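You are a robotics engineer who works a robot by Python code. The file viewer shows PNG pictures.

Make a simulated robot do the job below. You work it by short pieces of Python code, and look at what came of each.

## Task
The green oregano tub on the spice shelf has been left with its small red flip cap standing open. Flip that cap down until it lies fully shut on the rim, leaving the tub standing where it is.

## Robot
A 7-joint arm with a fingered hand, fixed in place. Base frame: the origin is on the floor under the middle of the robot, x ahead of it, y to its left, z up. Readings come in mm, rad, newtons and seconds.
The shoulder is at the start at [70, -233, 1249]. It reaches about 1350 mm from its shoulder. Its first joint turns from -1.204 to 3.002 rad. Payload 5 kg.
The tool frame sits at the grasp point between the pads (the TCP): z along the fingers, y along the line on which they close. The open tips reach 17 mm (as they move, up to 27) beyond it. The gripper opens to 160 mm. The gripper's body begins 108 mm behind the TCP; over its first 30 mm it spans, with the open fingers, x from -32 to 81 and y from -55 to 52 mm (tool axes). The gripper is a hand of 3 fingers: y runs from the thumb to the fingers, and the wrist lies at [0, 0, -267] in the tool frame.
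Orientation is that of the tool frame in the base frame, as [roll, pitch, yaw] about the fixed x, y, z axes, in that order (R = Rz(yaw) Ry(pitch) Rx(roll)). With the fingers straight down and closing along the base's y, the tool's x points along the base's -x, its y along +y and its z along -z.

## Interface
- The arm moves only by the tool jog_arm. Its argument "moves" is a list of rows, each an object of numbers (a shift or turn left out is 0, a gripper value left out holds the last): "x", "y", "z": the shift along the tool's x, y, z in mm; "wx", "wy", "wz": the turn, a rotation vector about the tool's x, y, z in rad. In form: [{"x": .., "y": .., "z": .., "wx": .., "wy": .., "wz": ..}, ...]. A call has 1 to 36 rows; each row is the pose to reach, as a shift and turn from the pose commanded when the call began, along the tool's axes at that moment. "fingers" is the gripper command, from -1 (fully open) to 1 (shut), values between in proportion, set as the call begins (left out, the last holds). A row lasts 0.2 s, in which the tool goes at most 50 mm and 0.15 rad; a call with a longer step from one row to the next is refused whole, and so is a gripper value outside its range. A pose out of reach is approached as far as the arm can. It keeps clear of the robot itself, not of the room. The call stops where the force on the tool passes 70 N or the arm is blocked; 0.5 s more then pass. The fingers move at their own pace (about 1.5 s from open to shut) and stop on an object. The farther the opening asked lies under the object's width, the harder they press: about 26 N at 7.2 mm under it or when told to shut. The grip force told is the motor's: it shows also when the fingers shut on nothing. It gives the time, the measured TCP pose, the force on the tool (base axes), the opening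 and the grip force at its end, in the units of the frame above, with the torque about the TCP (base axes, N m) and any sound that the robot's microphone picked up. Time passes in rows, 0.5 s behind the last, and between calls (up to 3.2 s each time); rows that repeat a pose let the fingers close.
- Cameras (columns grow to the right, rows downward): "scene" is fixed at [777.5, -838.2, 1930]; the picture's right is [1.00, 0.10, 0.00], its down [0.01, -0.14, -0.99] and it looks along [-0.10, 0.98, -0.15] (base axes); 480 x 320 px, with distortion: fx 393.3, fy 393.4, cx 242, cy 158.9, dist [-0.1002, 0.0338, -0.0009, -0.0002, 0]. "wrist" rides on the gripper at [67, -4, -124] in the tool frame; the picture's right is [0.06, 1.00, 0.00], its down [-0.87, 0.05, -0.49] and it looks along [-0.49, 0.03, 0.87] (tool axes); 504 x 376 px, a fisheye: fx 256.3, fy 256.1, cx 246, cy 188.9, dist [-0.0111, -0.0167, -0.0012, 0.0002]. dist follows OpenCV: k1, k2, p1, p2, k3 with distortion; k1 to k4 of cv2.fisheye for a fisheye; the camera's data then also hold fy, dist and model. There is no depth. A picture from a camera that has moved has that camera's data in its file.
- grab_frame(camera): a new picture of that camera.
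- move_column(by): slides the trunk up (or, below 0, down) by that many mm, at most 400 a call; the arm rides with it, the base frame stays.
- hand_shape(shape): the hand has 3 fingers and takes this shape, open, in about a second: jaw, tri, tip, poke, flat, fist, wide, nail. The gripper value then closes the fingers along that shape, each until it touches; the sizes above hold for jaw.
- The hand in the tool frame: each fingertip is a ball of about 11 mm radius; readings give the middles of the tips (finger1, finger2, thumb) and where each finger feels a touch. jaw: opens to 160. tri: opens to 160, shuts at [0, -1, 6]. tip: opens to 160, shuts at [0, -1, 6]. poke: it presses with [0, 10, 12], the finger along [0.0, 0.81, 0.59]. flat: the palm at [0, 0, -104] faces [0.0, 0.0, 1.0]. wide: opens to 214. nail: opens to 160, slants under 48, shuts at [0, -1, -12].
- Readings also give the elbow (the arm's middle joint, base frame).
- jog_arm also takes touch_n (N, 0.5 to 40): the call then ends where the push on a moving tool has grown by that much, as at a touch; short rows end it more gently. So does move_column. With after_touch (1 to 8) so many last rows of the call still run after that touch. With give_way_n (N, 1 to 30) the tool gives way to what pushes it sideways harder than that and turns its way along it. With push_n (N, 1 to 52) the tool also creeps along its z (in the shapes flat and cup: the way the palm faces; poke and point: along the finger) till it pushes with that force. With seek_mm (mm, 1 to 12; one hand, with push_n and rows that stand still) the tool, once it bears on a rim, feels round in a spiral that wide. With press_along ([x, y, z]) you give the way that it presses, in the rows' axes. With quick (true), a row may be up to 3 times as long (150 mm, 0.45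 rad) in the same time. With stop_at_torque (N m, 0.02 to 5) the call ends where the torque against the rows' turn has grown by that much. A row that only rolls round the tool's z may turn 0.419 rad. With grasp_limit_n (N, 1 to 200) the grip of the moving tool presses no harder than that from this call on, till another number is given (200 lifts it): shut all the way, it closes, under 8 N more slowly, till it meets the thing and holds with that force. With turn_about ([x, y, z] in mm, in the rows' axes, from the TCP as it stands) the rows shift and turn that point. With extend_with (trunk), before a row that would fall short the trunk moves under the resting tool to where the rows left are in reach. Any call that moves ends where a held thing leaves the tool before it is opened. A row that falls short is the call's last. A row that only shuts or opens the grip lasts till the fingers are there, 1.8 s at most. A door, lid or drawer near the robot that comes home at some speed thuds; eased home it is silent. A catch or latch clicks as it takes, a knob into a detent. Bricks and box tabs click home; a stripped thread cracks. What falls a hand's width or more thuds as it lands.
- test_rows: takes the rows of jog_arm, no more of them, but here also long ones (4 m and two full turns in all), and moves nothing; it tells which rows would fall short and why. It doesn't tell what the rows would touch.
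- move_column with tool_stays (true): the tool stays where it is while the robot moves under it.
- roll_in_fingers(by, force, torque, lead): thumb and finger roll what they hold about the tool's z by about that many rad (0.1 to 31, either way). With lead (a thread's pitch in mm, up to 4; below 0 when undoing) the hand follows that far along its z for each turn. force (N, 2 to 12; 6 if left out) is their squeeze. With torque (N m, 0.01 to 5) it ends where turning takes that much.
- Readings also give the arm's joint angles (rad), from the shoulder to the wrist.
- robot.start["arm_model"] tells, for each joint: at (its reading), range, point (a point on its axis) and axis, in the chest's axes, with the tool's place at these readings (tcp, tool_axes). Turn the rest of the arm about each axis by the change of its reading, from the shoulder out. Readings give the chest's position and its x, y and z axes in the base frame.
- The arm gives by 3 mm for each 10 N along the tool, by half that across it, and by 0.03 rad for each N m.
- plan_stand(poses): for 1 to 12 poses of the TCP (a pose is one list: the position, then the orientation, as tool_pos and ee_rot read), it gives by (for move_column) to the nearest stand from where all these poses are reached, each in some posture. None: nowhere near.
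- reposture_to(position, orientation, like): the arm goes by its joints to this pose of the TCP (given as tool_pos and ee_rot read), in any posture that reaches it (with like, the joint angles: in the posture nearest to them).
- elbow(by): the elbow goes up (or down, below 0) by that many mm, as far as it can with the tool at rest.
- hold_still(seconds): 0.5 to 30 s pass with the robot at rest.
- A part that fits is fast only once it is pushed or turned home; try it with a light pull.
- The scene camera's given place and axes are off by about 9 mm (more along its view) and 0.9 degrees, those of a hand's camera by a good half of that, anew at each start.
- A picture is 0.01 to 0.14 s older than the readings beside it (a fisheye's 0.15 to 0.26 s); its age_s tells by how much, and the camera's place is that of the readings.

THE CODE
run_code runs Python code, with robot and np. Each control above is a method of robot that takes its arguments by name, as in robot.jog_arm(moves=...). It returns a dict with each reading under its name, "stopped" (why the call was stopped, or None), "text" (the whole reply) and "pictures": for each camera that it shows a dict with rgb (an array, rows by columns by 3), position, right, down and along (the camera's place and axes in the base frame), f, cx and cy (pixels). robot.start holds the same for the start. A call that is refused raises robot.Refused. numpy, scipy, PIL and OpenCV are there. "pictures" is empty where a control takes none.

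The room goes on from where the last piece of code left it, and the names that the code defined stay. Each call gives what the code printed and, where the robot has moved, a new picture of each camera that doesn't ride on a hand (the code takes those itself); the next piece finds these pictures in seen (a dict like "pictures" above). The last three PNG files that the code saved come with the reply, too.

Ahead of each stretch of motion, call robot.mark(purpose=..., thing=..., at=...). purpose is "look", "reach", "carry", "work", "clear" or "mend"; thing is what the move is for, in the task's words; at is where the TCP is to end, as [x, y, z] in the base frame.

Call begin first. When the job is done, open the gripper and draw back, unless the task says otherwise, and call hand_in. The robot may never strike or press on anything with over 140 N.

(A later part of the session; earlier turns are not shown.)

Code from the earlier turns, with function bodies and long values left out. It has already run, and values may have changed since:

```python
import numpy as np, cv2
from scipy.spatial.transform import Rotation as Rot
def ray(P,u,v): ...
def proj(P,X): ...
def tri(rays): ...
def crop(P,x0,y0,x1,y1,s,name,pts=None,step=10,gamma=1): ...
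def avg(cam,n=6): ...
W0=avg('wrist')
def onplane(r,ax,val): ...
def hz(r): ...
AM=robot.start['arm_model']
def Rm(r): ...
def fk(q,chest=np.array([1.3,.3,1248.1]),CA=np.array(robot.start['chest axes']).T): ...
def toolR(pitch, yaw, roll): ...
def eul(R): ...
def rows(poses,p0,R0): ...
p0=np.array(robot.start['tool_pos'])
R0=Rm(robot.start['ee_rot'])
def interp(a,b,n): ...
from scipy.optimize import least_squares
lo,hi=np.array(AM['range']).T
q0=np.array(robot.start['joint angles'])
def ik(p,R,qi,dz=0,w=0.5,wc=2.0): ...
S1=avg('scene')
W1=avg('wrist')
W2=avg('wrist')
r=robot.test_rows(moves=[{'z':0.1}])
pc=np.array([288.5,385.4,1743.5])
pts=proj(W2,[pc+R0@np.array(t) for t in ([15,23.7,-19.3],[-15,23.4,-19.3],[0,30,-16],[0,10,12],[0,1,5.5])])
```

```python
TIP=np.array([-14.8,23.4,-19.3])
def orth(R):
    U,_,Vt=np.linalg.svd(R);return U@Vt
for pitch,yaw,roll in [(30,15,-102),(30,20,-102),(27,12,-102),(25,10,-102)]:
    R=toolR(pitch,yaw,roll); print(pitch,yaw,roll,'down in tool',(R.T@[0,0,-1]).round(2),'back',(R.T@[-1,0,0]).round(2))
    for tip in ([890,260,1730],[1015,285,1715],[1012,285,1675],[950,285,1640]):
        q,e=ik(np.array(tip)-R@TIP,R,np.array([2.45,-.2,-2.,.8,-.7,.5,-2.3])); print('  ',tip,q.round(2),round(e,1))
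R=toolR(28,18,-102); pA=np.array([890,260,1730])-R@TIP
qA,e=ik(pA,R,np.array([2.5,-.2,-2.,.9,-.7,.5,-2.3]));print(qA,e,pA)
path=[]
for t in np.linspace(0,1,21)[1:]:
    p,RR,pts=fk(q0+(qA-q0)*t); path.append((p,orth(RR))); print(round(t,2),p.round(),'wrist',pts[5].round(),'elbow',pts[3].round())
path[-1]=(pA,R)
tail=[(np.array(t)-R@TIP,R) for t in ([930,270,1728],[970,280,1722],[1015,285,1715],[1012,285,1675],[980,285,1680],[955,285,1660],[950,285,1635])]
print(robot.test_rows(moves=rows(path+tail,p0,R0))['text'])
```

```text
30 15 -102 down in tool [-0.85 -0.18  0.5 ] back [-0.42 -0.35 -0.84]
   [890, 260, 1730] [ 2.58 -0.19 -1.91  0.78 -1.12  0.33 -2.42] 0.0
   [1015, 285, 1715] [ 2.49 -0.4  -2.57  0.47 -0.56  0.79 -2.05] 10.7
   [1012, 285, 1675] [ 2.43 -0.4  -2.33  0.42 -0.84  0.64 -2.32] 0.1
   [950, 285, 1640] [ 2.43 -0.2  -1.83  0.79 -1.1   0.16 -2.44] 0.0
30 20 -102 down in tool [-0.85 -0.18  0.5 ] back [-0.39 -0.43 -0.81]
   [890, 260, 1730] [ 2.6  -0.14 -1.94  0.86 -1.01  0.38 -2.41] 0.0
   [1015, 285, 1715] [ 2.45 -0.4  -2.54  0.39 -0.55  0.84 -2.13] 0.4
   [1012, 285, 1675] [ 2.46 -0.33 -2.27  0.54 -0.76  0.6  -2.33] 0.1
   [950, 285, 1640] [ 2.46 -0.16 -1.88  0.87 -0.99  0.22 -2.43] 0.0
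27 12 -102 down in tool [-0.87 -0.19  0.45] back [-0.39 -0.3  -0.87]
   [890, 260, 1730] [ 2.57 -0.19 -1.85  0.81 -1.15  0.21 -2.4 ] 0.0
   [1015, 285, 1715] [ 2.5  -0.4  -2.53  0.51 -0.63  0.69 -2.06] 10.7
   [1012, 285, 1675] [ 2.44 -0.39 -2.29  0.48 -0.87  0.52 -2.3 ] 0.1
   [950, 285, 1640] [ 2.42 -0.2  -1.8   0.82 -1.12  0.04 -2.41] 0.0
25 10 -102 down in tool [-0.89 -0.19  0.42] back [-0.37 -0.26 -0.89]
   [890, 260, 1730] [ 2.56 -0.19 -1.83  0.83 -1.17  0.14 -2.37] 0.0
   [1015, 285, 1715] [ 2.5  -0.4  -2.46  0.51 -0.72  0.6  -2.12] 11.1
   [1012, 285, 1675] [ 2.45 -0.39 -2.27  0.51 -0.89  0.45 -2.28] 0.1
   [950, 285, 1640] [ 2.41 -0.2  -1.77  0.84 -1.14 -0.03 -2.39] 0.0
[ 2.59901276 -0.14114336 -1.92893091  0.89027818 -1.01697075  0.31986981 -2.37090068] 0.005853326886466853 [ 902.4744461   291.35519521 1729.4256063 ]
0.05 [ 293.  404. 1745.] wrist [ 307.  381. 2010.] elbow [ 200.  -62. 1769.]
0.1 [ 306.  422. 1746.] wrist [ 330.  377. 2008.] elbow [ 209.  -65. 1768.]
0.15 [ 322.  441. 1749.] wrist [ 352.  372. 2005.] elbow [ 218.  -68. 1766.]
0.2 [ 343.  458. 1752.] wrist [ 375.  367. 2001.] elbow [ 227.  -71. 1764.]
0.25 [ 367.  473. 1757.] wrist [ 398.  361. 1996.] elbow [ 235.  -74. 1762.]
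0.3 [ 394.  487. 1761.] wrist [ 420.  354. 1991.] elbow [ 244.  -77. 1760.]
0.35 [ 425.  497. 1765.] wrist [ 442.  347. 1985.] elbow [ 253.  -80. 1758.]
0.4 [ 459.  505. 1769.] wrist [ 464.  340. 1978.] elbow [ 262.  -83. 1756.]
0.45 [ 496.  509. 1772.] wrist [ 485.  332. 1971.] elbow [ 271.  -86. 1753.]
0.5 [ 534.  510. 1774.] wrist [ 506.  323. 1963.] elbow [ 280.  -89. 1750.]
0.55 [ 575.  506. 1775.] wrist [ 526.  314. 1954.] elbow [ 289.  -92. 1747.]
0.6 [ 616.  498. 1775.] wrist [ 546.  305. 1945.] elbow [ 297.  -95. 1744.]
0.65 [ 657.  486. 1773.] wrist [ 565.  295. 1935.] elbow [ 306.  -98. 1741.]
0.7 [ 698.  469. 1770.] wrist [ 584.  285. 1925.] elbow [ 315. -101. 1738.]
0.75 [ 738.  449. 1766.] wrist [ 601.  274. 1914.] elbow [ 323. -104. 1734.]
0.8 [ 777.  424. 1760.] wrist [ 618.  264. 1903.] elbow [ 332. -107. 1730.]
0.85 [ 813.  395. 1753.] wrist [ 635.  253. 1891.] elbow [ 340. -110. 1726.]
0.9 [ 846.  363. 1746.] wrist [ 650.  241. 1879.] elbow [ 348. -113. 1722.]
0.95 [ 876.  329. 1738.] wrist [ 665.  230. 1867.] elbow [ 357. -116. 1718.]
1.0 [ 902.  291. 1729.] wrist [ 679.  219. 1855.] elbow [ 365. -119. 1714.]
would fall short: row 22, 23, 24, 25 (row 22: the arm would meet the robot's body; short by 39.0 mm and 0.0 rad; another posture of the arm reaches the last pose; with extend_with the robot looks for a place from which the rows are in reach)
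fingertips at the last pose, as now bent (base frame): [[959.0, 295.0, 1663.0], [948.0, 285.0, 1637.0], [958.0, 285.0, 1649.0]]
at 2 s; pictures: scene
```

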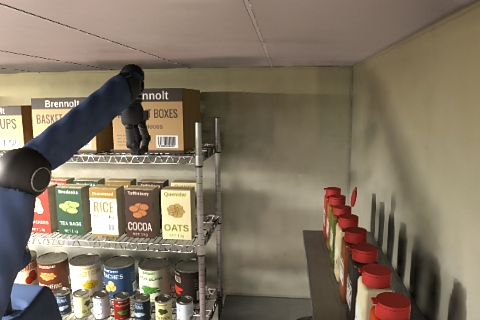

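```python
for dz in (150,200,250):
  for pitch,yaw in ((30,10),(33,15)):
    R=toolR(pitch,yaw,-102); D=np.array([0,0,dz])
    pA=np.array([890,260,1730])-R@TIP
    tail=[(np.array(t)-R@TIP-D,R) for t in ([930,270,1728],[970,280,1722],[1020,290,1715],[1015,290,1675],[980,285,1680],[955,285,1660],[950,285,1630])]
    a=interp((p0,R0),(p0-D,R0),5); b=interp((p0-D,R0),(pA-D,R),22)
    print(dz,pitch,yaw,robot.test_rows(moves=rows(a+b+tail,p0,R0))['text'].split('\n')[0])
    q,e=ik(tail[2][0],R,np.array([2.3,-.1,-2.,.9,-.8,.3,-2.3]));print('    ',q.round(2),round(e,1))
```

```text
150 30 10 would fall short: row 8, 9, 10, 11, 12, 13, 14, 15, 16, 17, 18, 19, 20, 21, 22, 23, 24, 25, 26, 27, 28, 29, 30, 31, 32, 33, 34 (row 8: joint 1, 5 at its end (1 is at the shoulder); short by 26.0 mm and 0.14 rad; another posture of the arm reaches the last pose; with extend_with the robot looks for a place from which the rows are in reach)
     [ 2.28 -0.29 -1.77  0.61 -1.13 -0.01 -2.53] 0.0
150 33 15 would fall short: row 8, 9, 10, 11, 12, 13, 14, 15, 16, 17, 18, 19, 20, 21, 22, 23, 24, 25, 26, 27, 28, 29, 30, 31, 32, 33, 34 (row 8: joint 1, 5 at its end (1 is at the shoulder); short by 17.0 mm and 0.087 rad; another posture of the arm reaches the last pose; with extend_with the robot looks for a place from which the rows are in reach)
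     [ 2.31 -0.27 -1.89  0.63 -1.06  0.19 -2.53] 0.0
200 30 10 would fall short: row 5, 6, 7, 8, 9, 10, 11, 12, 13, 14, 15, 16, 17, 18, 19, 20, 21, 22, 23, 24, 25, 26, 27, 28, 29, 30, 31, 32, 33, 34 (row 5: the arm would meet the robot's body; short by 4.0 mm and 0.0 rad; another posture of the arm reaches the last pose; with extend_with the robot looks for a place from which the rows are in reach)
     [ 2.22 -0.22 -1.72  0.77 -1.13 -0.13 -2.48] 0.0
200 33 15 would fall short: row 5, 6, 7, 8, 9, 10, 11, 12, 13, 14, 15, 16, 17, 18, 19, 20, 21, 22, 23, 24, 25, 26, 27, 28, 29, 30, 31, 32, 33, 34 (row 5: the arm would meet the robot's body; short by 4.0 mm and 0.0 rad; another posture of the arm reaches the last pose; with extend_with the robot looks for a place from which the rows are in reach)
     [ 2.25 -0.21 -1.77  0.77 -1.08  0.01 -2.51] 0.0
250 30 10 would fall short: row 5, 6, 7, 8, 9, 10, 11, 12, 13, 14, 15, 16, 17, 18, 19, 20, 21, 22, 23, 24, 25, 26, 27, 28, 29, 30, 31, 32, 33, 34 (row 5: the arm would meet the robot's body; short by 54.0 mm and 0.0 rad; another posture of the arm reaches the last pose; with extend_with the robot looks for a place from which the rows are in reach)
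     [ 2.19 -0.18 -1.73  0.89 -1.11 -0.19 -2.41] 0.0
250 33 15 would fall short: row 5, 6, 7, 8, 9, 10, 11, 12, 13, 14, 15, 16, 17, 18, 19, 20, 21, 22, 23, 24, 25, 26, 27, 28, 29, 30, 31, 32, 33, 34 (row 5: the arm would meet the robot's body; short by 54.0 mm and 0.0 rad; another posture of the arm reaches the last pose; with extend_with the robot looks for a place from which the rows are in reach)
     [ 2.21 -0.16 -1.79  0.9  -1.05 -0.05 -2.45] 0.0
at 2 s; pictures: scene
```

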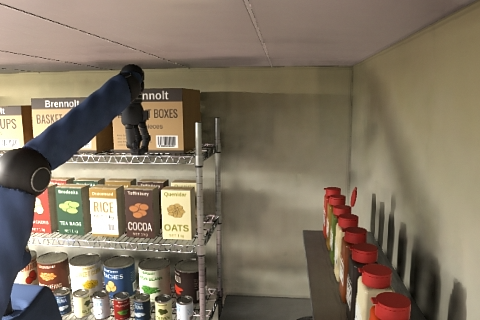

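```python
Rw=toolR(33,12,-102)
tipA=np.array([860,255,1745.]); pA=tipA-Rw@TIP
qA,e=ik(pA,Rw,np.array([2.6,-.15,-2.,.9,-.8,.5,-2.3]));print(qA,e,pA)
N=20
ts=np.linspace(0,1,N+1)
def qpath(c):
    c=c.reshape(2,7)
    return np.array([q0+(qA-q0)*t+c[0]*np.sin(np.pi*t)+c[1]*np.sin(2*np.pi*t) for t in ts])
def cost(c):
    Q=qpath(c); F=[fk(q) for q in Q]; P=np.array([f[0] for f in F]); Wz=np.array([f[2][5][2] for f in F])
    ang=np.array([Rot.from_matrix(orth(F[i][1].T@F[i+1][1])).as_rotvec() for i in range(N)])
    lin=P[0]+(P[-1]-P[0])*ts[:,None]
    return np.r_[np.diff(P,axis=0).ravel()*.5,np.diff(P,2,axis=0).ravel(),ang.ravel()*120,np.diff(Q,axis=0).ravel()*80,np.maximum(0,P[:,1]-390)*.6,np.maximum(0,Wz-2008),
                 200*np.maximum(0,Q-hi+.02)[1:].ravel(),200*np.maximum(0,lo+.02-Q)[1:].ravel(),200*np.maximum(0,-.25-Q[:,1])]
s=least_squares(cost,np.zeros(14),max_nfev=30)
Q=qpath(s.x); path=[]
for q in Q[1:]:
    p,RR,pts=fk(q); path.append((p,orth(RR))); print(q.round(2),p.round(),'wrist',pts[5].round(),'elbow',pts[3].round())
path[-1]=(pA,Rw)
print([round(float(np.linalg.norm(a[0]-b[0]))) for a,b in zip(path,path[1:])],[round(Rot.from_matrix(a[1].T@b[1]).magnitude(),3) for a,b in zip(path,path[1:])])
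print(robot.test_rows(moves=rows(path,p0,R0))['text'])
for dz in (120,160,200,240):
    D=np.array([0,0,dz])
    tail=interp((pA,Rw),(pA-D,Rw),4)+[(np.array(t)-Rw@TIP-D,Rw) for t in ([930,270,1728],[970,280,1722],[1025,290,1715],[1020,290,1675],[980,285,1680],[955,285,1660],[950,285,1630])]
    print(dz,robot.test_rows(moves=rows(path+tail,p0,R0))['text'].split('\n')[0])
```

```text
[ 2.63939693 -0.24620192 -1.99154056  0.72235767 -1.16544878  0.47233315 -2.39992897] 0.029845792633701487 [ 875.55442826  284.8520329  1742.54930763]
[ 2.92 -0.23 -1.83  0.89  0.33  1.95 -2.97] [ 311.  385. 1744.] wrist [ 316.  371. 2010.] elbow [ 194.  -70. 1773.]
[ 2.92 -0.21 -1.89  0.91  0.26  1.88 -2.96] [ 340.  384. 1744.] wrist [ 348.  356. 2009.] elbow [ 198.  -80. 1775.]
[ 2.92 -0.19 -1.94  0.92  0.2   1.82 -2.94] [ 371.  382. 1744.] wrist [ 380.  338. 2007.] elbow [ 202.  -90. 1777.]
[ 2.92 -0.18 -1.98  0.94  0.13  1.76 -2.93] [ 403.  379. 1745.] wrist [ 409.  320. 2005.] elbow [ 205. -100. 1779.]
[ 2.92 -0.16 -2.02  0.96  0.05  1.69 -2.92] [ 435.  376. 1745.] wrist [ 436.  301. 2002.] elbow [ 208. -110. 1780.]
[ 2.91 -0.15 -2.05  0.97 -0.03  1.62 -2.9 ] [ 466.  372. 1746.] wrist [ 460.  283. 1998.] elbow [ 212. -119. 1781.]
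[ 2.91 -0.13 -2.08  0.99 -0.12  1.55 -2.89] [ 498.  368. 1747.] wrist [ 481.  266. 1993.] elbow [ 215. -127. 1782.]
[ 2.9  -0.12 -2.09  1.   -0.21  1.48 -2.87] [ 529.  364. 1748.] wrist [ 499.  251. 1988.] elbow [ 219. -133. 1782.]
[ 2.89 -0.11 -2.1   1.01 -0.31  1.4  -2.85] [ 559.  360. 1749.] wrist [ 515.  238. 1982.] elbow [ 224. -138. 1782.]
[ 2.88 -0.11 -2.1   1.01 -0.41  1.32 -2.83] [ 590.  356. 1750.] wrist [ 529.  227. 1975.] elbow [ 229. -141. 1781.]
[ 2.87 -0.1  -2.09  1.01 -0.51  1.24 -2.81] [ 619.  351. 1750.] wrist [ 541.  219. 1969.] elbow [ 235. -142. 1779.]
[ 2.86 -0.11 -2.08  1.01 -0.6   1.16 -2.78] [ 649.  346. 1751.] wrist [ 552.  214. 1962.] elbow [ 243. -141. 1776.]
[ 2.84 -0.11 -2.07  0.99 -0.69  1.08 -2.75] [ 679.  340. 1752.] wrist [ 563.  211. 1954.] elbow [ 252. -138. 1773.]
[ 2.82 -0.12 -2.06  0.97 -0.78  1.   -2.71] [ 708.  334. 1752.] wrist [ 574.  211. 1947.] elbow [ 262. -132. 1768.]
[ 2.79 -0.13 -2.05  0.94 -0.86  0.91 -2.67] [ 738.  327. 1752.] wrist [ 586.  212. 1939.] elbow [ 273. -125. 1762.]
[ 2.77 -0.15 -2.03  0.91 -0.93  0.82 -2.62] [ 767.  321. 1752.] wrist [ 599.  216. 1931.] elbow [ 286. -115. 1754.]
[ 2.74 -0.17 -2.02  0.87 -0.99  0.74 -2.57] [ 796.  313. 1752.] wrist [ 613.  220. 1922.] elbow [ 300. -103. 1746.]
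[ 2.71 -0.2  -2.01  0.82 -1.05  0.65 -2.51] [ 824.  305. 1750.] wrist [ 627.  226. 1911.] elbow [ 313.  -91. 1735.]
[ 2.67 -0.22 -2.    0.77 -1.11  0.56 -2.46] [ 851.  296. 1747.] wrist [ 642.  232. 1900.] elbow [ 327.  -77. 1724.]
[ 2.64 -0.25 -1.99  0.72 -1.17  0.47 -2.4 ] [ 876.  285. 1743.] wrist [ 657.  238. 1888.] elbow [ 341.  -63. 1711.]
[29, 31, 32, 32, 32, 32, 31, 31, 31, 30, 30, 30, 30, 30, 30, 30, 29, 29, 27] [0.138, 0.139, 0.141, 0.142, 0.143, 0.143, 0.143, 0.143, 0.143, 0.142, 0.141, 0.14, 0.139, 0.138, 0.137, 0.136, 0.136, 0.134, 0.133]
would fall short: row 20 (row 20: the arm would meet the robot's body; short by 4.0 mm and 0.017 rad; the last pose is in reach with the trunk moved by 50.0 mm; with extend_with the robot looks for a place from which the rows are in reach)
fingertips at the last pose, as now bent (base frame): [[872.0, 264.0, 1771.0], [858.0, 254.0, 1747.0], [869.0, 254.0, 1758.0]]
120 would fall short: row 20, 26, 27 (row 20: the arm would meet the robot's body; short by 4.0 mm and 0.017 rad; another posture of the arm reaches the last pose; with extend_with the robot looks for a place from which the rows are in reach)
160 would fall short: row 20, 27 (row 20: the arm would meet the robot's body; short by 4.0 mm and 0.017 rad; another posture of the arm reaches the last pose; with extend_with the robot looks for a place from which the rows are in reach)
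200 would fall short: row 20 (row 20: the arm would meet the robot's body; short by 4.0 mm and 0.017 rad; another posture of the arm reaches the last pose; with extend_with the robot looks for a place from which the rows are in reach)
240 would fall short: row 20 (row 20: the arm would meet the robot's body; short by 4.0 mm and 0.017 rad; another posture of the arm reaches the last pose; with extend_with the robot looks for a place from which the rows are in reach)
at 2 s; pictures: scene
```

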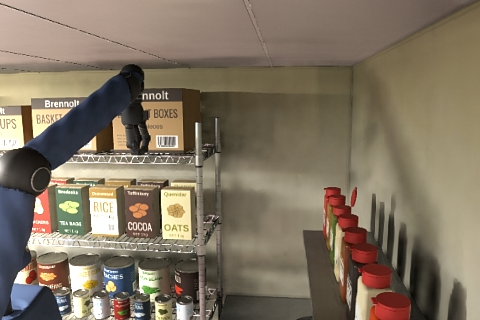

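```python
tipA=np.array([835,250,1738.]); pA=tipA-Rw@TIP
qA,e=ik(pA,Rw,np.array([2.6,-.15,-2.,.9,-.8,.5,-2.3]))
s=least_squares(cost,s.x,max_nfev=20); c=s.x.reshape(2,7)
def ease(n,k=4):
    v=np.array([min(1,(i+1)/k,(n-i)/k) for i in range(n)]); return np.cumsum(v)/v.sum()
path=[]
for t in ease(24):
    q=q0+(qA-q0)*t+c[0]*np.sin(np.pi*t)+c[1]*np.sin(2*np.pi*t); p,RR,_=fk(q)
    path.append((p+(1-t)*(p0-fk(q0)[0]),orth(RR)))
path[-1]=(pA,Rw)
print(max(Rot.from_matrix(a[1].T@b[1]).magnitude() for a,b in zip(path,path[1:])),max(p[1] for p,_ in path))
mv=rows(path,p0,R0)
t=robot.test_rows(moves=mv); print(t['text'])
if 'every row' in t['text']:
    robot.mark(purpose='reach',thing='red flip cap of the oregano tub',at=pA.round().tolist())
    r=robot.jog_arm(moves=mv); print(r['text'])
    cmd=(pA,Rw)
    W3=avg('wrist'); crop(W3,0,0,504,376,2,'w.png',step=50,gamma=.8)
```

```text
0.13671384722212016 385.2047571991834
every row is in reach
fingertips at the last pose, as now bent (base frame): [[847.0, 259.0, 1764.0], [833.0, 249.0, 1739.0], [844.0, 249.0, 1751.0]]
t: 7.7
tool_pos: [846.4, 279.5, 1734.7]
ee_rot: [2.838, -0.963, 0.578]
force: [-0.4, -0.4, 0.2]
ft_torque: [-0.02, 0.01, -0.01]
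gripper_width: 0.0
finger_force: 0.1
shape: poke
fingertips: [[14.8, 25.0, -22.6], [-14.9, 25.0, -22.4], [-1.0, 30.2, -19.4]]
joint angles: [2.735, -0.19, -2.061, 0.925, -1.056, 0.517, -2.231]
elbow: [301.8, -94.4, 1741.6]
joints allow a turn about the tool's z of: [5.585, -1.047]
trunk travel left (down, up): [-639.0, 301.0]
chest position: [4.5, -0.1, 1248.5]
chest axes: [[1.0, 0.0, -0.0033], [0.0, 1.0, 0.0004], [0.0033, -0.0004, 1.0]]
at 8 s; pictures: scene, w.png
```

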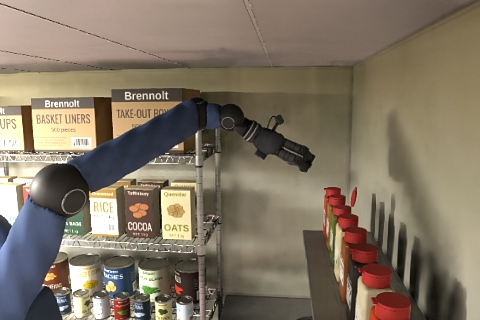

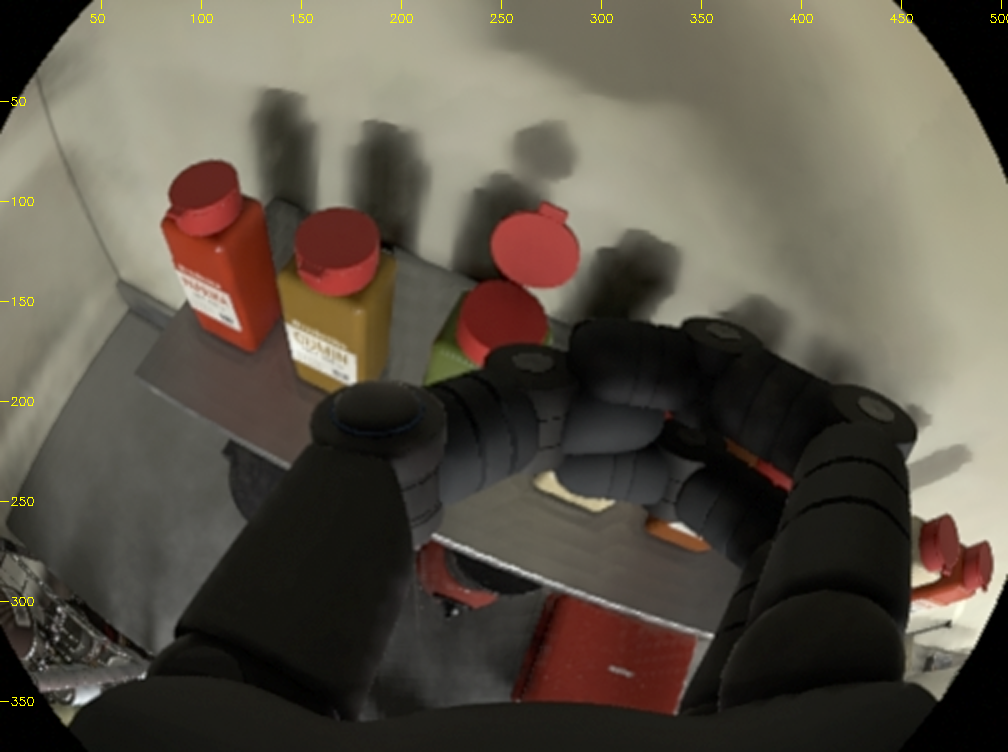

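```python
S3=avg('scene'); print({k:v for k,v in W3.items() if k!='rgb'})
def pose(r): return np.array(r['tool_pos']),Rm(r['ee_rot'])
r3=r; p3,R3=pose(r)
tips=[p3+R3@np.array(t) for t in r['fingertips']]; print(np.round(tips,1))
crop(W3,210,90,310,200,9,'w.png')
pp=proj(S3,tips);print(pp)
crop(S3,270,130,370,225,10,'sc.png',pts=pp,gamma=.6)
pw=proj(W3,tips);print(pw)
crop(W3,230,140,400,280,6,'w2.png',pts=pw,gamma=.45)
```

```text
{'position': array([ 776.4,  283.6, 1857.3]), 'right': array([ 0.3461, -0.9118,  0.2208]), 'down': array([-0.8011, -0.4097, -0.4362]), 'along': array([ 0.4883, -0.0259, -0.8723]), 'f': 256.3, 'cx': 246.0, 'cy': 188.9, 'fy': 256.1, 'dist': array([-0.0111, -0.0167, -0.0012,  0.0002]), 'model': 'fisheye', 'age_s': 0.189}
[[ 842.9  256.8 1763.4]
 [ 828.8  247.5 1738.9]
 [ 839.6  247.6 1749.6]]
[[304.20339513 161.4658805 ]
 [299.1049721  170.59697079]
 [303.08020873 166.87461149]]
[[304.498263   186.05780678]
 [293.97835933 235.92772595]
 [307.65930596 211.08606686]]
at 8 s; pictures: w.png, sc.png, w2.png
```

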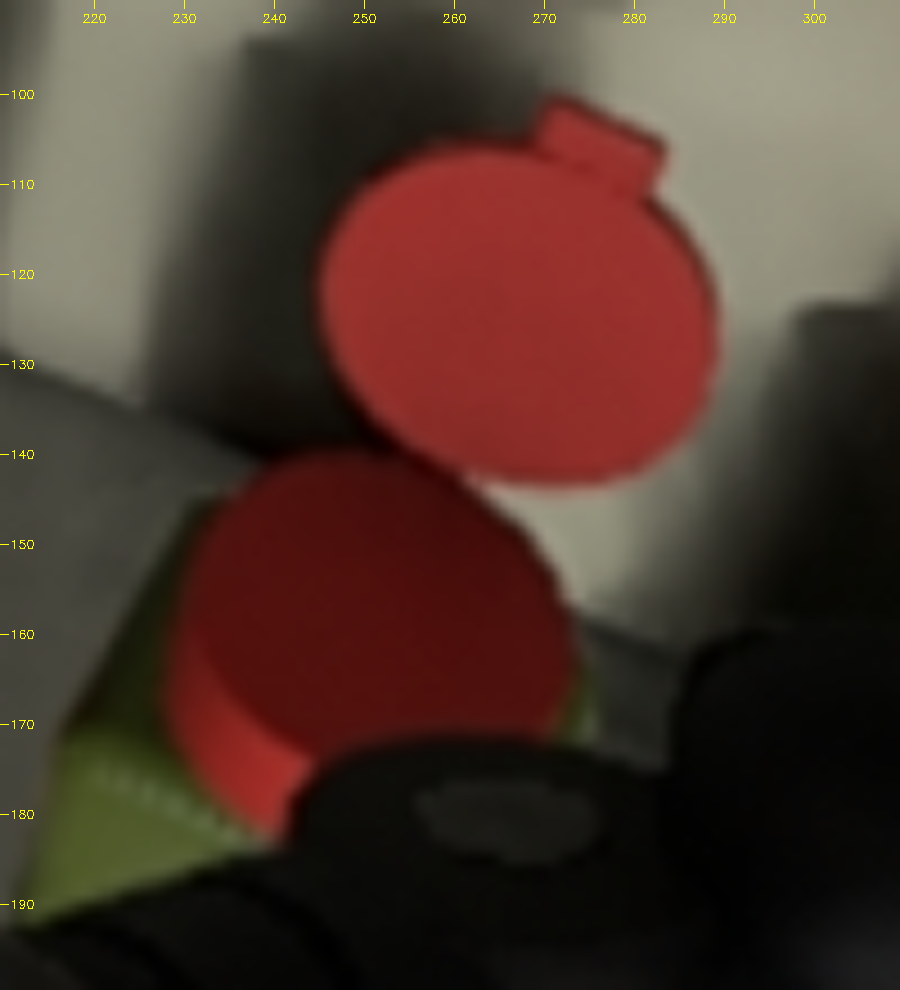

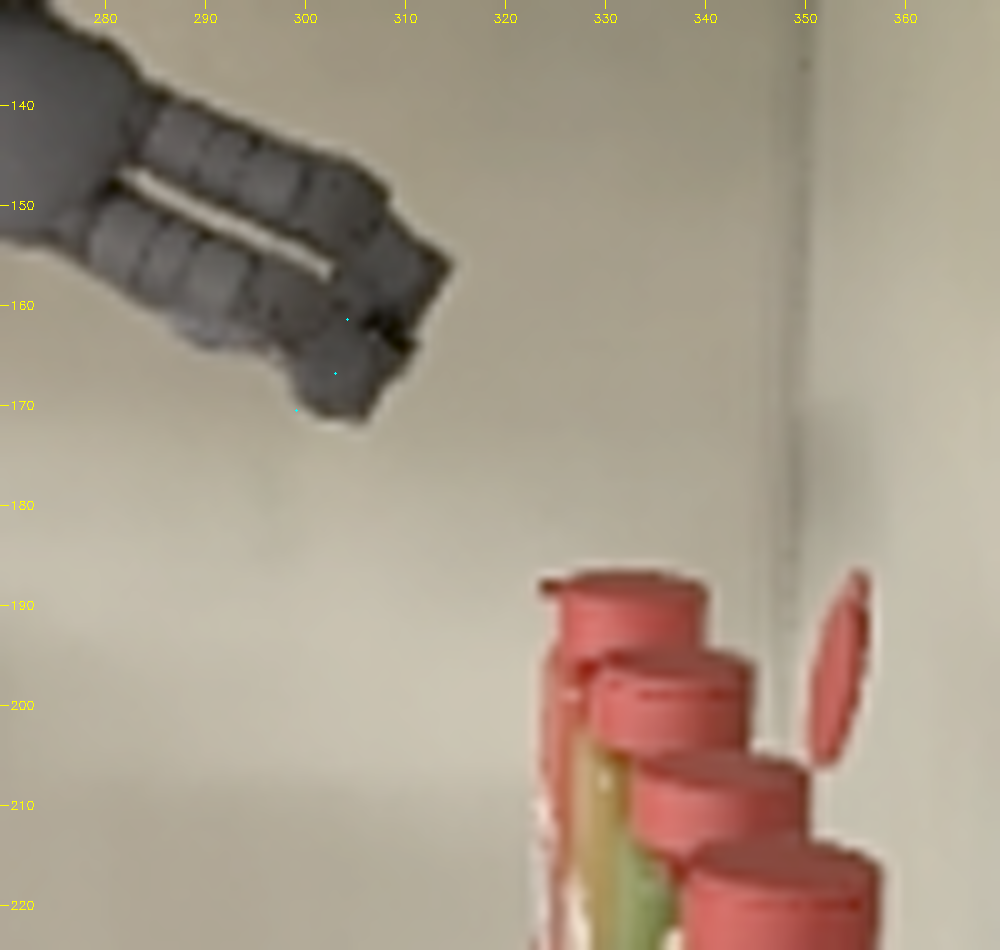

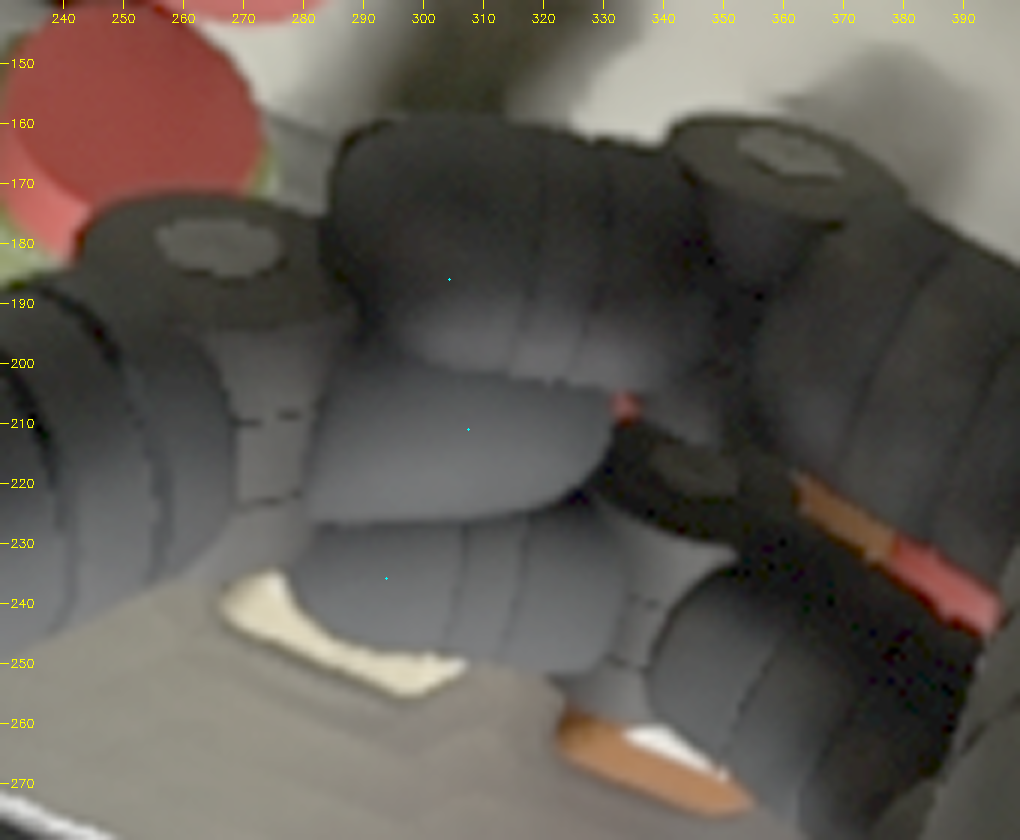

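```python
robot.mark(purpose='reach',thing='red flip cap of the oregano tub',at=p3.round().tolist())
r=robot.move_column(by=220,tool_stays=True); print(r['text'])
r4=r;p4,R4=pose(r)
S4=avg('scene');W4=avg('wrist'); print({k:v for k,v in W4.items() if k!='rgb'})
crop(W4,55,70,215,215,6,'w.png')
crop(W4,210,90,310,200,9,'w2.png')
```

```text
t: 11.6
tool_pos: [846.8, 278.3, 1735.5]
ee_rot: [2.84, -0.963, 0.578]
force: [-0.3, -0.1, -1.1]
ft_torque: [0.02, -0.03, 0.0]
gripper_width: 0.0
finger_force: 0.2
shape: poke
fingertips: [[14.8, 25.0, -22.6], [-14.9, 25.0, -22.4], [-1.0, 30.2, -19.4]]
joint angles: [2.632, -0.054, -1.991, 1.449, -0.976, 0.131, -1.927]
elbow: [355.3, -167.6, 1949.9]
trunk travel left (down, up): [-859.0, 81.0]
chest position: [5.7, -1.0, 1466.3]
chest axes: [[1.0, 0.0, -0.0037], [0.0, 1.0, 0.0008], [0.0037, -0.0008, 1.0]]
{'position': array([ 778.2,  280.7, 1856.2]), 'right': array([ 0.3465, -0.9117,  0.2205]), 'down': array([-0.8015, -0.4099, -0.4354]), 'along': array([ 0.4874, -0.0258, -0.8728]), 'f': 256.3, 'cx': 246.0, 'cy': 188.9, 'fy': 256.1, 'dist': array([-0.0111, -0.0167, -0.0012,  0.0002]), 'model': 'fisheye', 'age_s': 0.203}
at 12 s; pictures: scene, w.png, w2.png
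```

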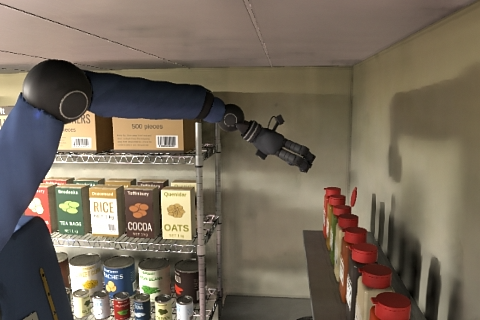

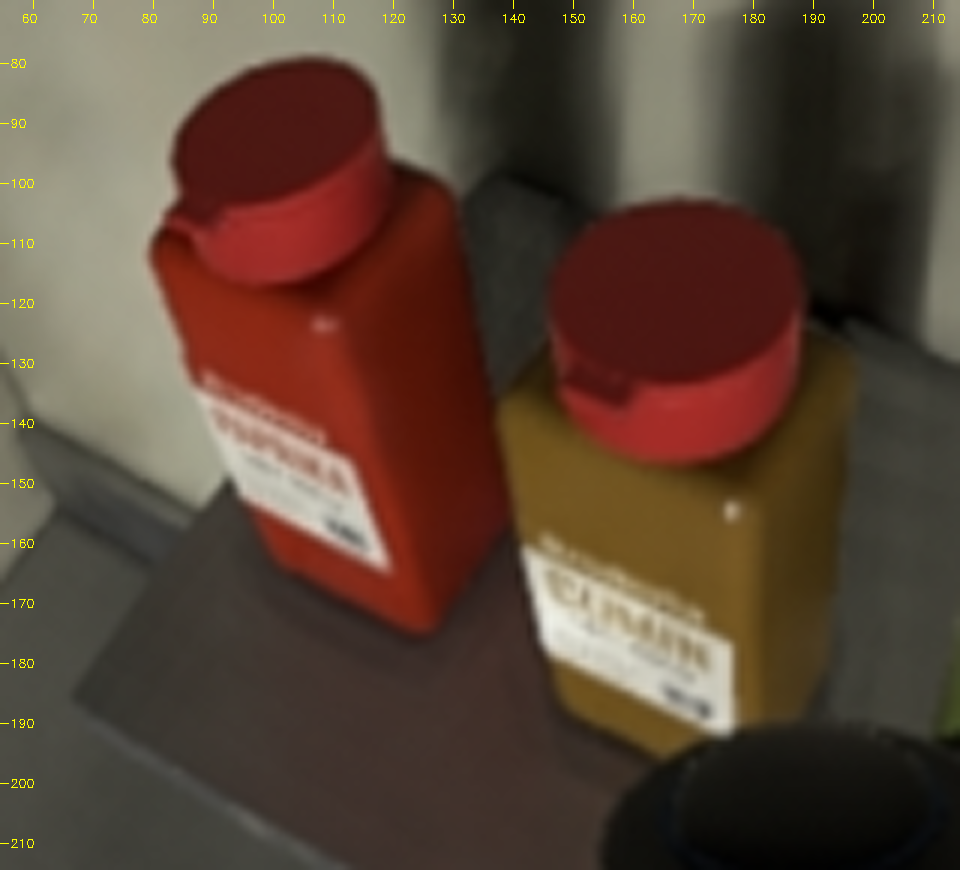

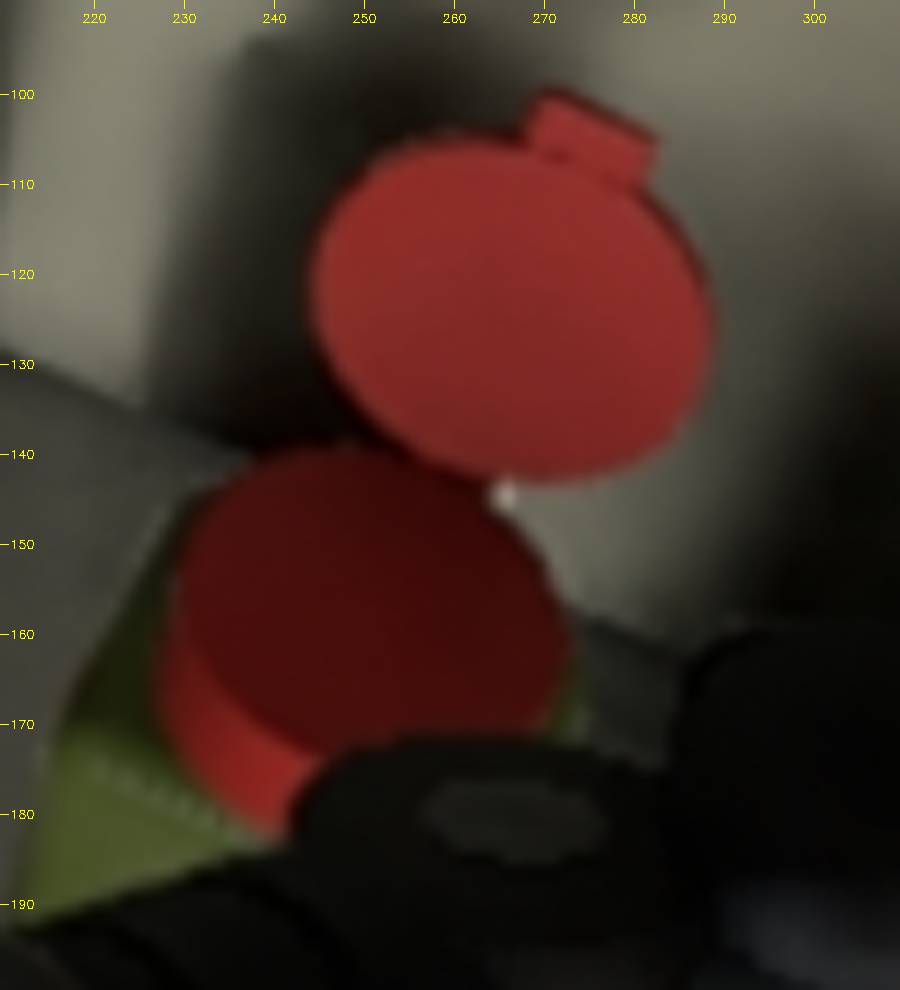

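```python
def adj(P,par,Rt=None):
    # par: translation(3), rotvec(3); in tool axes if Rt given
    Rt=np.eye(3) if Rt is None else Rt
    Q=dict(P); dR=Rot.from_rotvec(Rt@par[3:6]).as_matrix()
    Q['position']=P['position']+Rt@par[:3]
    for k in('right','down','along'): Q[k]=dR@P[k]
    return Q
views={'S':(S4,None),'W0':(W0,R0),'W4':(W4,R4)}
obs={'corner':[('S',302.5,229.7,.7),('W0',298.5,308.5,.8),('W4',66.5,185.5,.8)],
 'bcorner':[('S',371,231.5,2),('W4',138,97.5,2)],
 'papbase':[('S',324.5,238,1.5),('W0',262,322,1),('W4',125.5,175,1)],
 'papcap':[('S',333,188.2,.5),('W4',100.7,91.5,.6)],
 'cumcap':[('S',336.8,196.6,.5),('W4',167.3,118,.6)],
 'rim':[('S',341.6,206.8,.5),('W4',251,157,.8)],
 'disc':[('S',353.2,197.8,.5),('W4',266.4,123.7,.6)],
 'tab':[('S',355.7,186.5,.5),('W4',276.6,101.8,.6)],
 'cap1':[('S',393,300,1.5),('W0',41,326.5,1.5)]}
names=list(obs)
X0=np.array([tri([ray(views[v][0],u,w) for v,u,w,_ in obs[n]])[0] for n in names])
known=[('W4',p4+R4@np.array([14.8,25,-22.6]),305,180,2),('W4',p4+R4@np.array([-14.9,25,-22.4]),294,231,2),('S',p4+R4@np.array([-14.9,25,-22.4]),302.3,167.3,1.0)]
def cams(x): return {k:adj(P,x[:6] if Rt is None else x[6:12],Rt) for k,(P,Rt) in views.items()}
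def res(x):
    C=cams(x);X=x[12:].reshape(-1,3);o=[]
    for n,Xi in zip(names,X):
        for v,u,w,sg in obs[n]: o+=list((proj(C[v],Xi)[0]-[u,w])/sg)
    for v,Xi,u,w,sg in known: o+=list((proj(C[v],Xi)[0]-[u,w])/sg)
    o+=list(x[:3]/6)+list(x[3:6]/.01)+list(x[6:9]/3)+list(x[9:12]/.006)
    return np.array(o)
sol=least_squares(res,np.r_[np.zeros(12),X0.ravel()],x_scale=np.r_[[5]*3,[.01]*3,[3]*3,[.01]*3,[5]*X0.size])
xb=sol.x;print(xb[:12].round(4),sol.fun.round(1))
cov=np.linalg.inv(sol.jac.T@sol.jac);sd=np.sqrt(np.diag(cov))[12:].reshape(-1,3)
for n,a,b,c_ in zip(names,xb[12:].reshape(-1,3),X0,sd):print(n,a.round(1),b.round(1),c_.round(1))
C=cams(xb)
G=dict(zip(names,xb[12:].reshape(-1,3)))
for u in((270.5,99.2),(282.7,104.7)): print(onplane(ray(C['W4'],*u),2,G['tab'][2]).round(1))
for u in((229.3,155),(272.8,160),(248,138.5),(258,140.7)): 
    X=onplane(ray(C['W4'],*u),2,G['rim'][2]);print(X.round(1),np.linalg.norm(X-G['rim']).round(1))
```

```text
[-2.4958  0.0634 -3.1142 -0.0054  0.0022  0.0041 -1.3988 -1.0871 -1.7428  0.0015 -0.0018 -0.0019] [ 0.1 -0.2 -0.1 -0.2 -0.   0.  -0.1  0.1  0.  -0.1  0.1 -0.   0.2  0.1  0.1  0.1 -0.3  0.3  0.1 -0.2  0.5 -0.4 -0.1  0.3  0.2 -0.1 -0.1  0.1  0.1 -0.1 -0.
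  0.1 -0.5  0.5  0.1 -0.3 -0.1  0.1 -0.   0.4 -0.2  0.1 -0.   0.1 -0.3 -0.1 -0.4  0.  -0.5 -0.5  0.2  0.4 -0.5 -0.4 -0.6  0.3 -0.3 -0.3]
corner [ 853.3  574.6 1447.7] [ 857.9  576.5 1450.1] [2.6 2.9 4. ]
bcorner [1102.8  571.1 1446.5] [1107.3  567.6 1456.3] [7.9 9.5 9.3]
papbase [ 924.4  474.9 1453.1] [ 928.5  476.1 1455.3] [3.3 2.8 5. ]
papcap [ 949.3  502.5 1623.1] [ 953.5  498.1 1632. ] [2.9 3.9 3.4]
cumcap [ 949.3  393.2 1621.9] [ 953.   391.2 1629.4] [2.5 2.  2.8]
rim [ 948.2  283.2 1618.6] [ 952.1  283.  1625.6] [2.1 1.3 2.4]
disc [ 980.2  283.  1646. ] [ 984.3  282.8 1652.3] [2.4 1.2 2.3]
tab [ 985.   282.7 1678.5] [ 989.7  282.5 1684.8] [2.5 1.2 2.2]
cap1 [ 947.  -272.2 1624.8] [ 949.1 -271.9 1624.5] [3.8 6.4 4.6]
[ 984.5  289.7 1678.5]
[ 984.5  275.7 1678.5]
[ 938.6  306.3 1618.6] 25.1
[ 957.6  258.7 1618.6] 26.2
[ 971.6  295.8 1618.6] 26.6
[ 974.9  283.8 1618.6] 26.7
at 12 s; pictures: none, as the robot has not moved
```

```python
from scipy.interpolate import CubicSpline
TIP=np.array([-14.9,25.0,-22.4])
def spline(wp,ss):
    wp=np.array(wp,float); d=np.r_[0,np.cumsum(np.linalg.norm(np.diff(wp,axis=0),axis=1))]
    return CubicSpline(d/d[-1],wp,bc_type='natural')(ss)
def tiprows(tp,r):
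    p,R=pose(r); t0=p+R@TIP
    return [dict(zip('xyz',map(float,R.T@(np.array(t)-t0)))) for t in tp]
t0=p4+R4@TIP
v=np.array([8,16,24,28,28,26,22,18,15,12,10,9,8,6,4.]); ss=np.cumsum(v)/v.sum()
tp=spline([t0,[900,265,1730],[965,281,1714],[997,285,1703],[1010,285,1685],[1008,285,1665]],ss);print(tp.round())
mv=tiprows(tp,r4)
t=robot.test_rows(moves=mv); print(t['text'])
if 'every row' in t['text']:
    robot.mark(purpose='reach',thing='red flip cap of the oregano tub',at=(tp[-1]-R4@TIP).round().tolist())
    r=robot.jog_arm(moves=mv); print(r['text'])
    r5=r;p5,R5=pose(r); tips=[p5+R5@np.array(t) for t in r['fingertips']];print(np.round(tips,1))
    S5=avg('scene');W5=avg('wrist')
    crop(W5,0,0,504,376,2,'w.png',step=50,gamma=.7,pts=proj(adj(W5,xb[6:12],R5),[G['tab'],G['disc'],G['rim']]))
    crop(S5,305,150,395,230,11,'sc.png',pts=proj(adj(S5,xb[:6]),tips),gamma=.7)
```

```text
[[ 837.  248. 1739.]
 [ 851.  252. 1737.]
 [ 873.  258. 1735.]
 [ 897.  264. 1731.]
 [ 922.  271. 1725.]
 [ 945.  277. 1719.]
 [ 965.  281. 1714.]
 [ 981.  284. 1710.]
 [ 994.  285. 1705.]
 [1003.  285. 1698.]
 [1008.  285. 1690.]
 [1010.  285. 1682.]
 [1010.  285. 1674.]
 [1009.  285. 1669.]
 [1008.  285. 1665.]]
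every row is in reach
fingertips at the last pose, as now bent (base frame): [[1022.0, 294.0, 1691.0], [1008.0, 285.0, 1666.0], [1019.0, 285.0, 1678.0]]
t: 15.6
tool_pos: [1025.9, 317.0, 1662.6]
ee_rot: [2.838, -0.963, 0.578]
force: [-0.1, -0.6, -0.4]
ft_torque: [-0.01, 0.0, 0.03]
gripper_width: 0.0
finger_force: 0.2
shape: poke
fingertips: [[14.8, 25.0, -22.6], [-14.9, 25.0, -22.4], [-1.0, 30.2, -19.4]]
joint angles: [2.384, -0.213, -2.133, 1.038, -0.855, 0.145, -2.112]
elbow: [456.5, -85.7, 1848.1]
joints allow a turn about the tool's z of: [6.283, -0.524]
trunk travel left (down, up): [-859.0, 81.0]
chest position: [6.3, -0.1, 1466.7]
chest axes: [[1.0, 0.0, -0.0047], [0.0, 1.0, 0.0002], [0.0047, -0.0002, 1.0]]
[[1022.4  294.3 1691.3]
 [1008.3  285.  1666.8]
 [1019.1  285.1 1677.5]]
at 16 s; pictures: scene, w.png, sc.png
```

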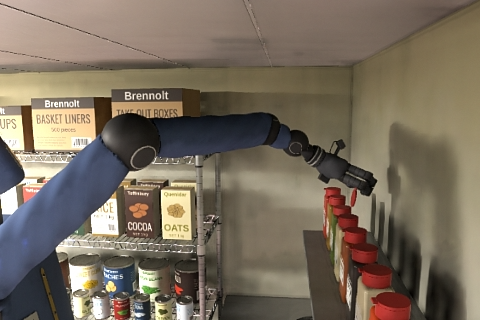

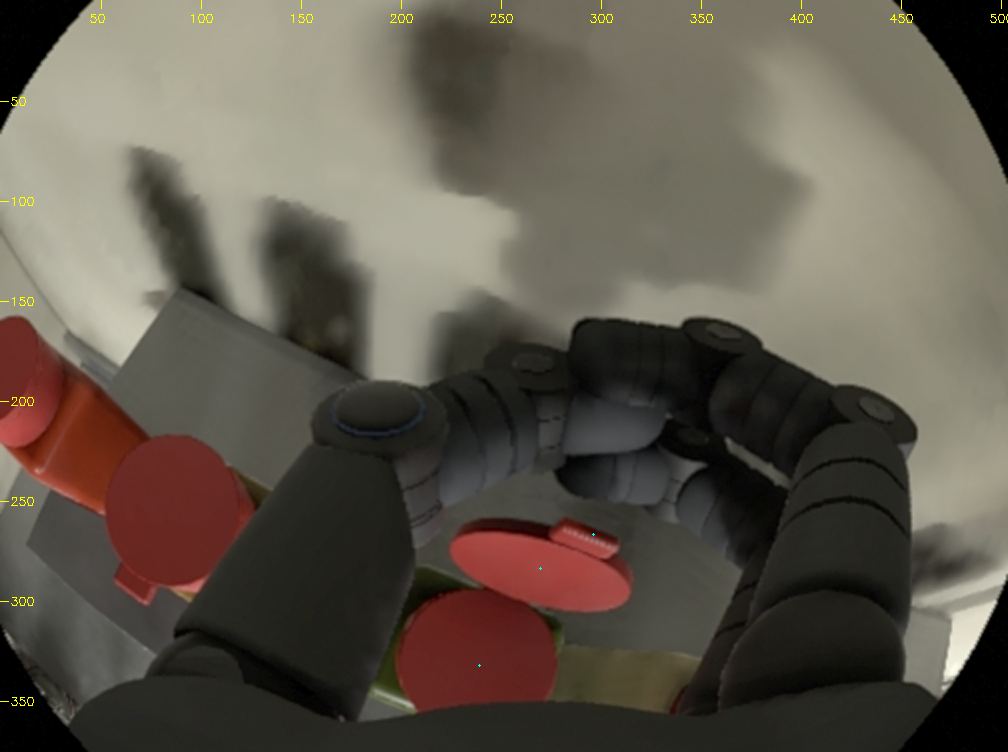

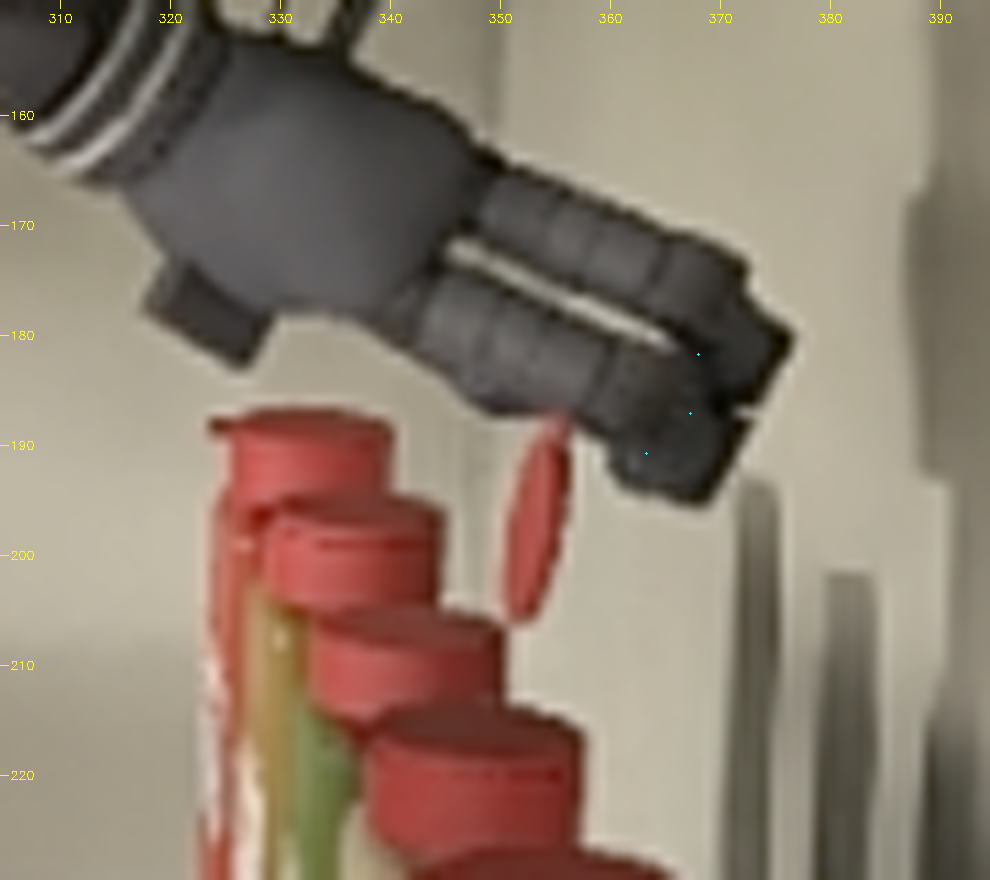

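```python
crop(W5,180,235,335,365,7,'w.png',gamma=.8)
views['W5']=(W5,R5)
obs['rim'].append(('W5',238.3,327.3,1.0)); obs['disc'].append(('W5',270.3,283.5,1.0)); obs['tab'].append(('W5',294.5,265.5,1.0)); obs['cumcap'].append(('W5',85.8,254.5,1.0)); obs['corner'].append(('W5',13,271,1.5)); obs['bcorner'].append(('W5',90,142,2))
known.append(('S',tips[1],363.4,190.8,1.0))
sol=least_squares(res,xb,x_scale=np.r_[[5]*3,[.01]*3,[3]*3,[.01]*3,[5]*X0.size])
xb=sol.x;print(xb[:12].round(4),sol.fun.round(1))
G=dict(zip(names,xb[12:].reshape(-1,3)));print({k:v.round(1) for k,v in G.items()})
C=cams(xb)
a=np.linspace(0,2*np.pi,40)
crop(W5,180,235,335,365,7,'w.png',gamma=.8,pts=proj(C['W5'],G['rim']+26*np.stack([np.cos(a),np.sin(a),0*a],1)))
```

```text
[-0.8507 -0.5473 -3.8421 -0.0048  0.0017  0.0055 -0.8676 -1.3463 -2.6017  0.0018 -0.0018 -0.0027] [-0.1 -0.4 -0.  -0.3 -0.1 -0.1  0.4 -0.  -0.5 -0.1 -0.5 -0.1  0.6 -0.1  0.  -0.1  0.2  0.1  0.1  0.1 -0.4  0.3  0.1 -0.2  0.3 -0.5  0.1  0.5 -0.2 -0.3  1.1
  0.7 -0.5 -0.7  0.1  0.9 -0.1 -0.4  0.4  0.3 -0.3 -0.2 -0.6  0.5 -0.4 -0.1  0.4 -0.1 -0.1  0.1 -0.   0.3 -0.2  0.2 -0.   0.1 -0.4 -0.2 -0.2 -0.1 -0.1 -0.1
 -0.6 -0.5  0.2  0.6 -0.3 -0.4 -0.9  0.3 -0.3 -0.5]
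{'corner': array([ 852.7,  574.9, 1448.2]), 'bcorner': array([1100.7,  573.6, 1447.5]), 'papbase': array([ 924. ,  475.2, 1453.4]), 'papcap': array([ 949.3,  503.7, 1622.8]), 'cumcap': array([ 949.1,  393.5, 1622. ]), 'rim': array([ 950.1,  284.2, 1617. ]), 'disc': array([ 980.1,  282.9, 1646.3]), 'tab': array([ 985.2,  283.3, 1678.5]), 'cap1': array([ 947.9, -273. , 1624.9])}
at 16 s; pictures: w.png
```

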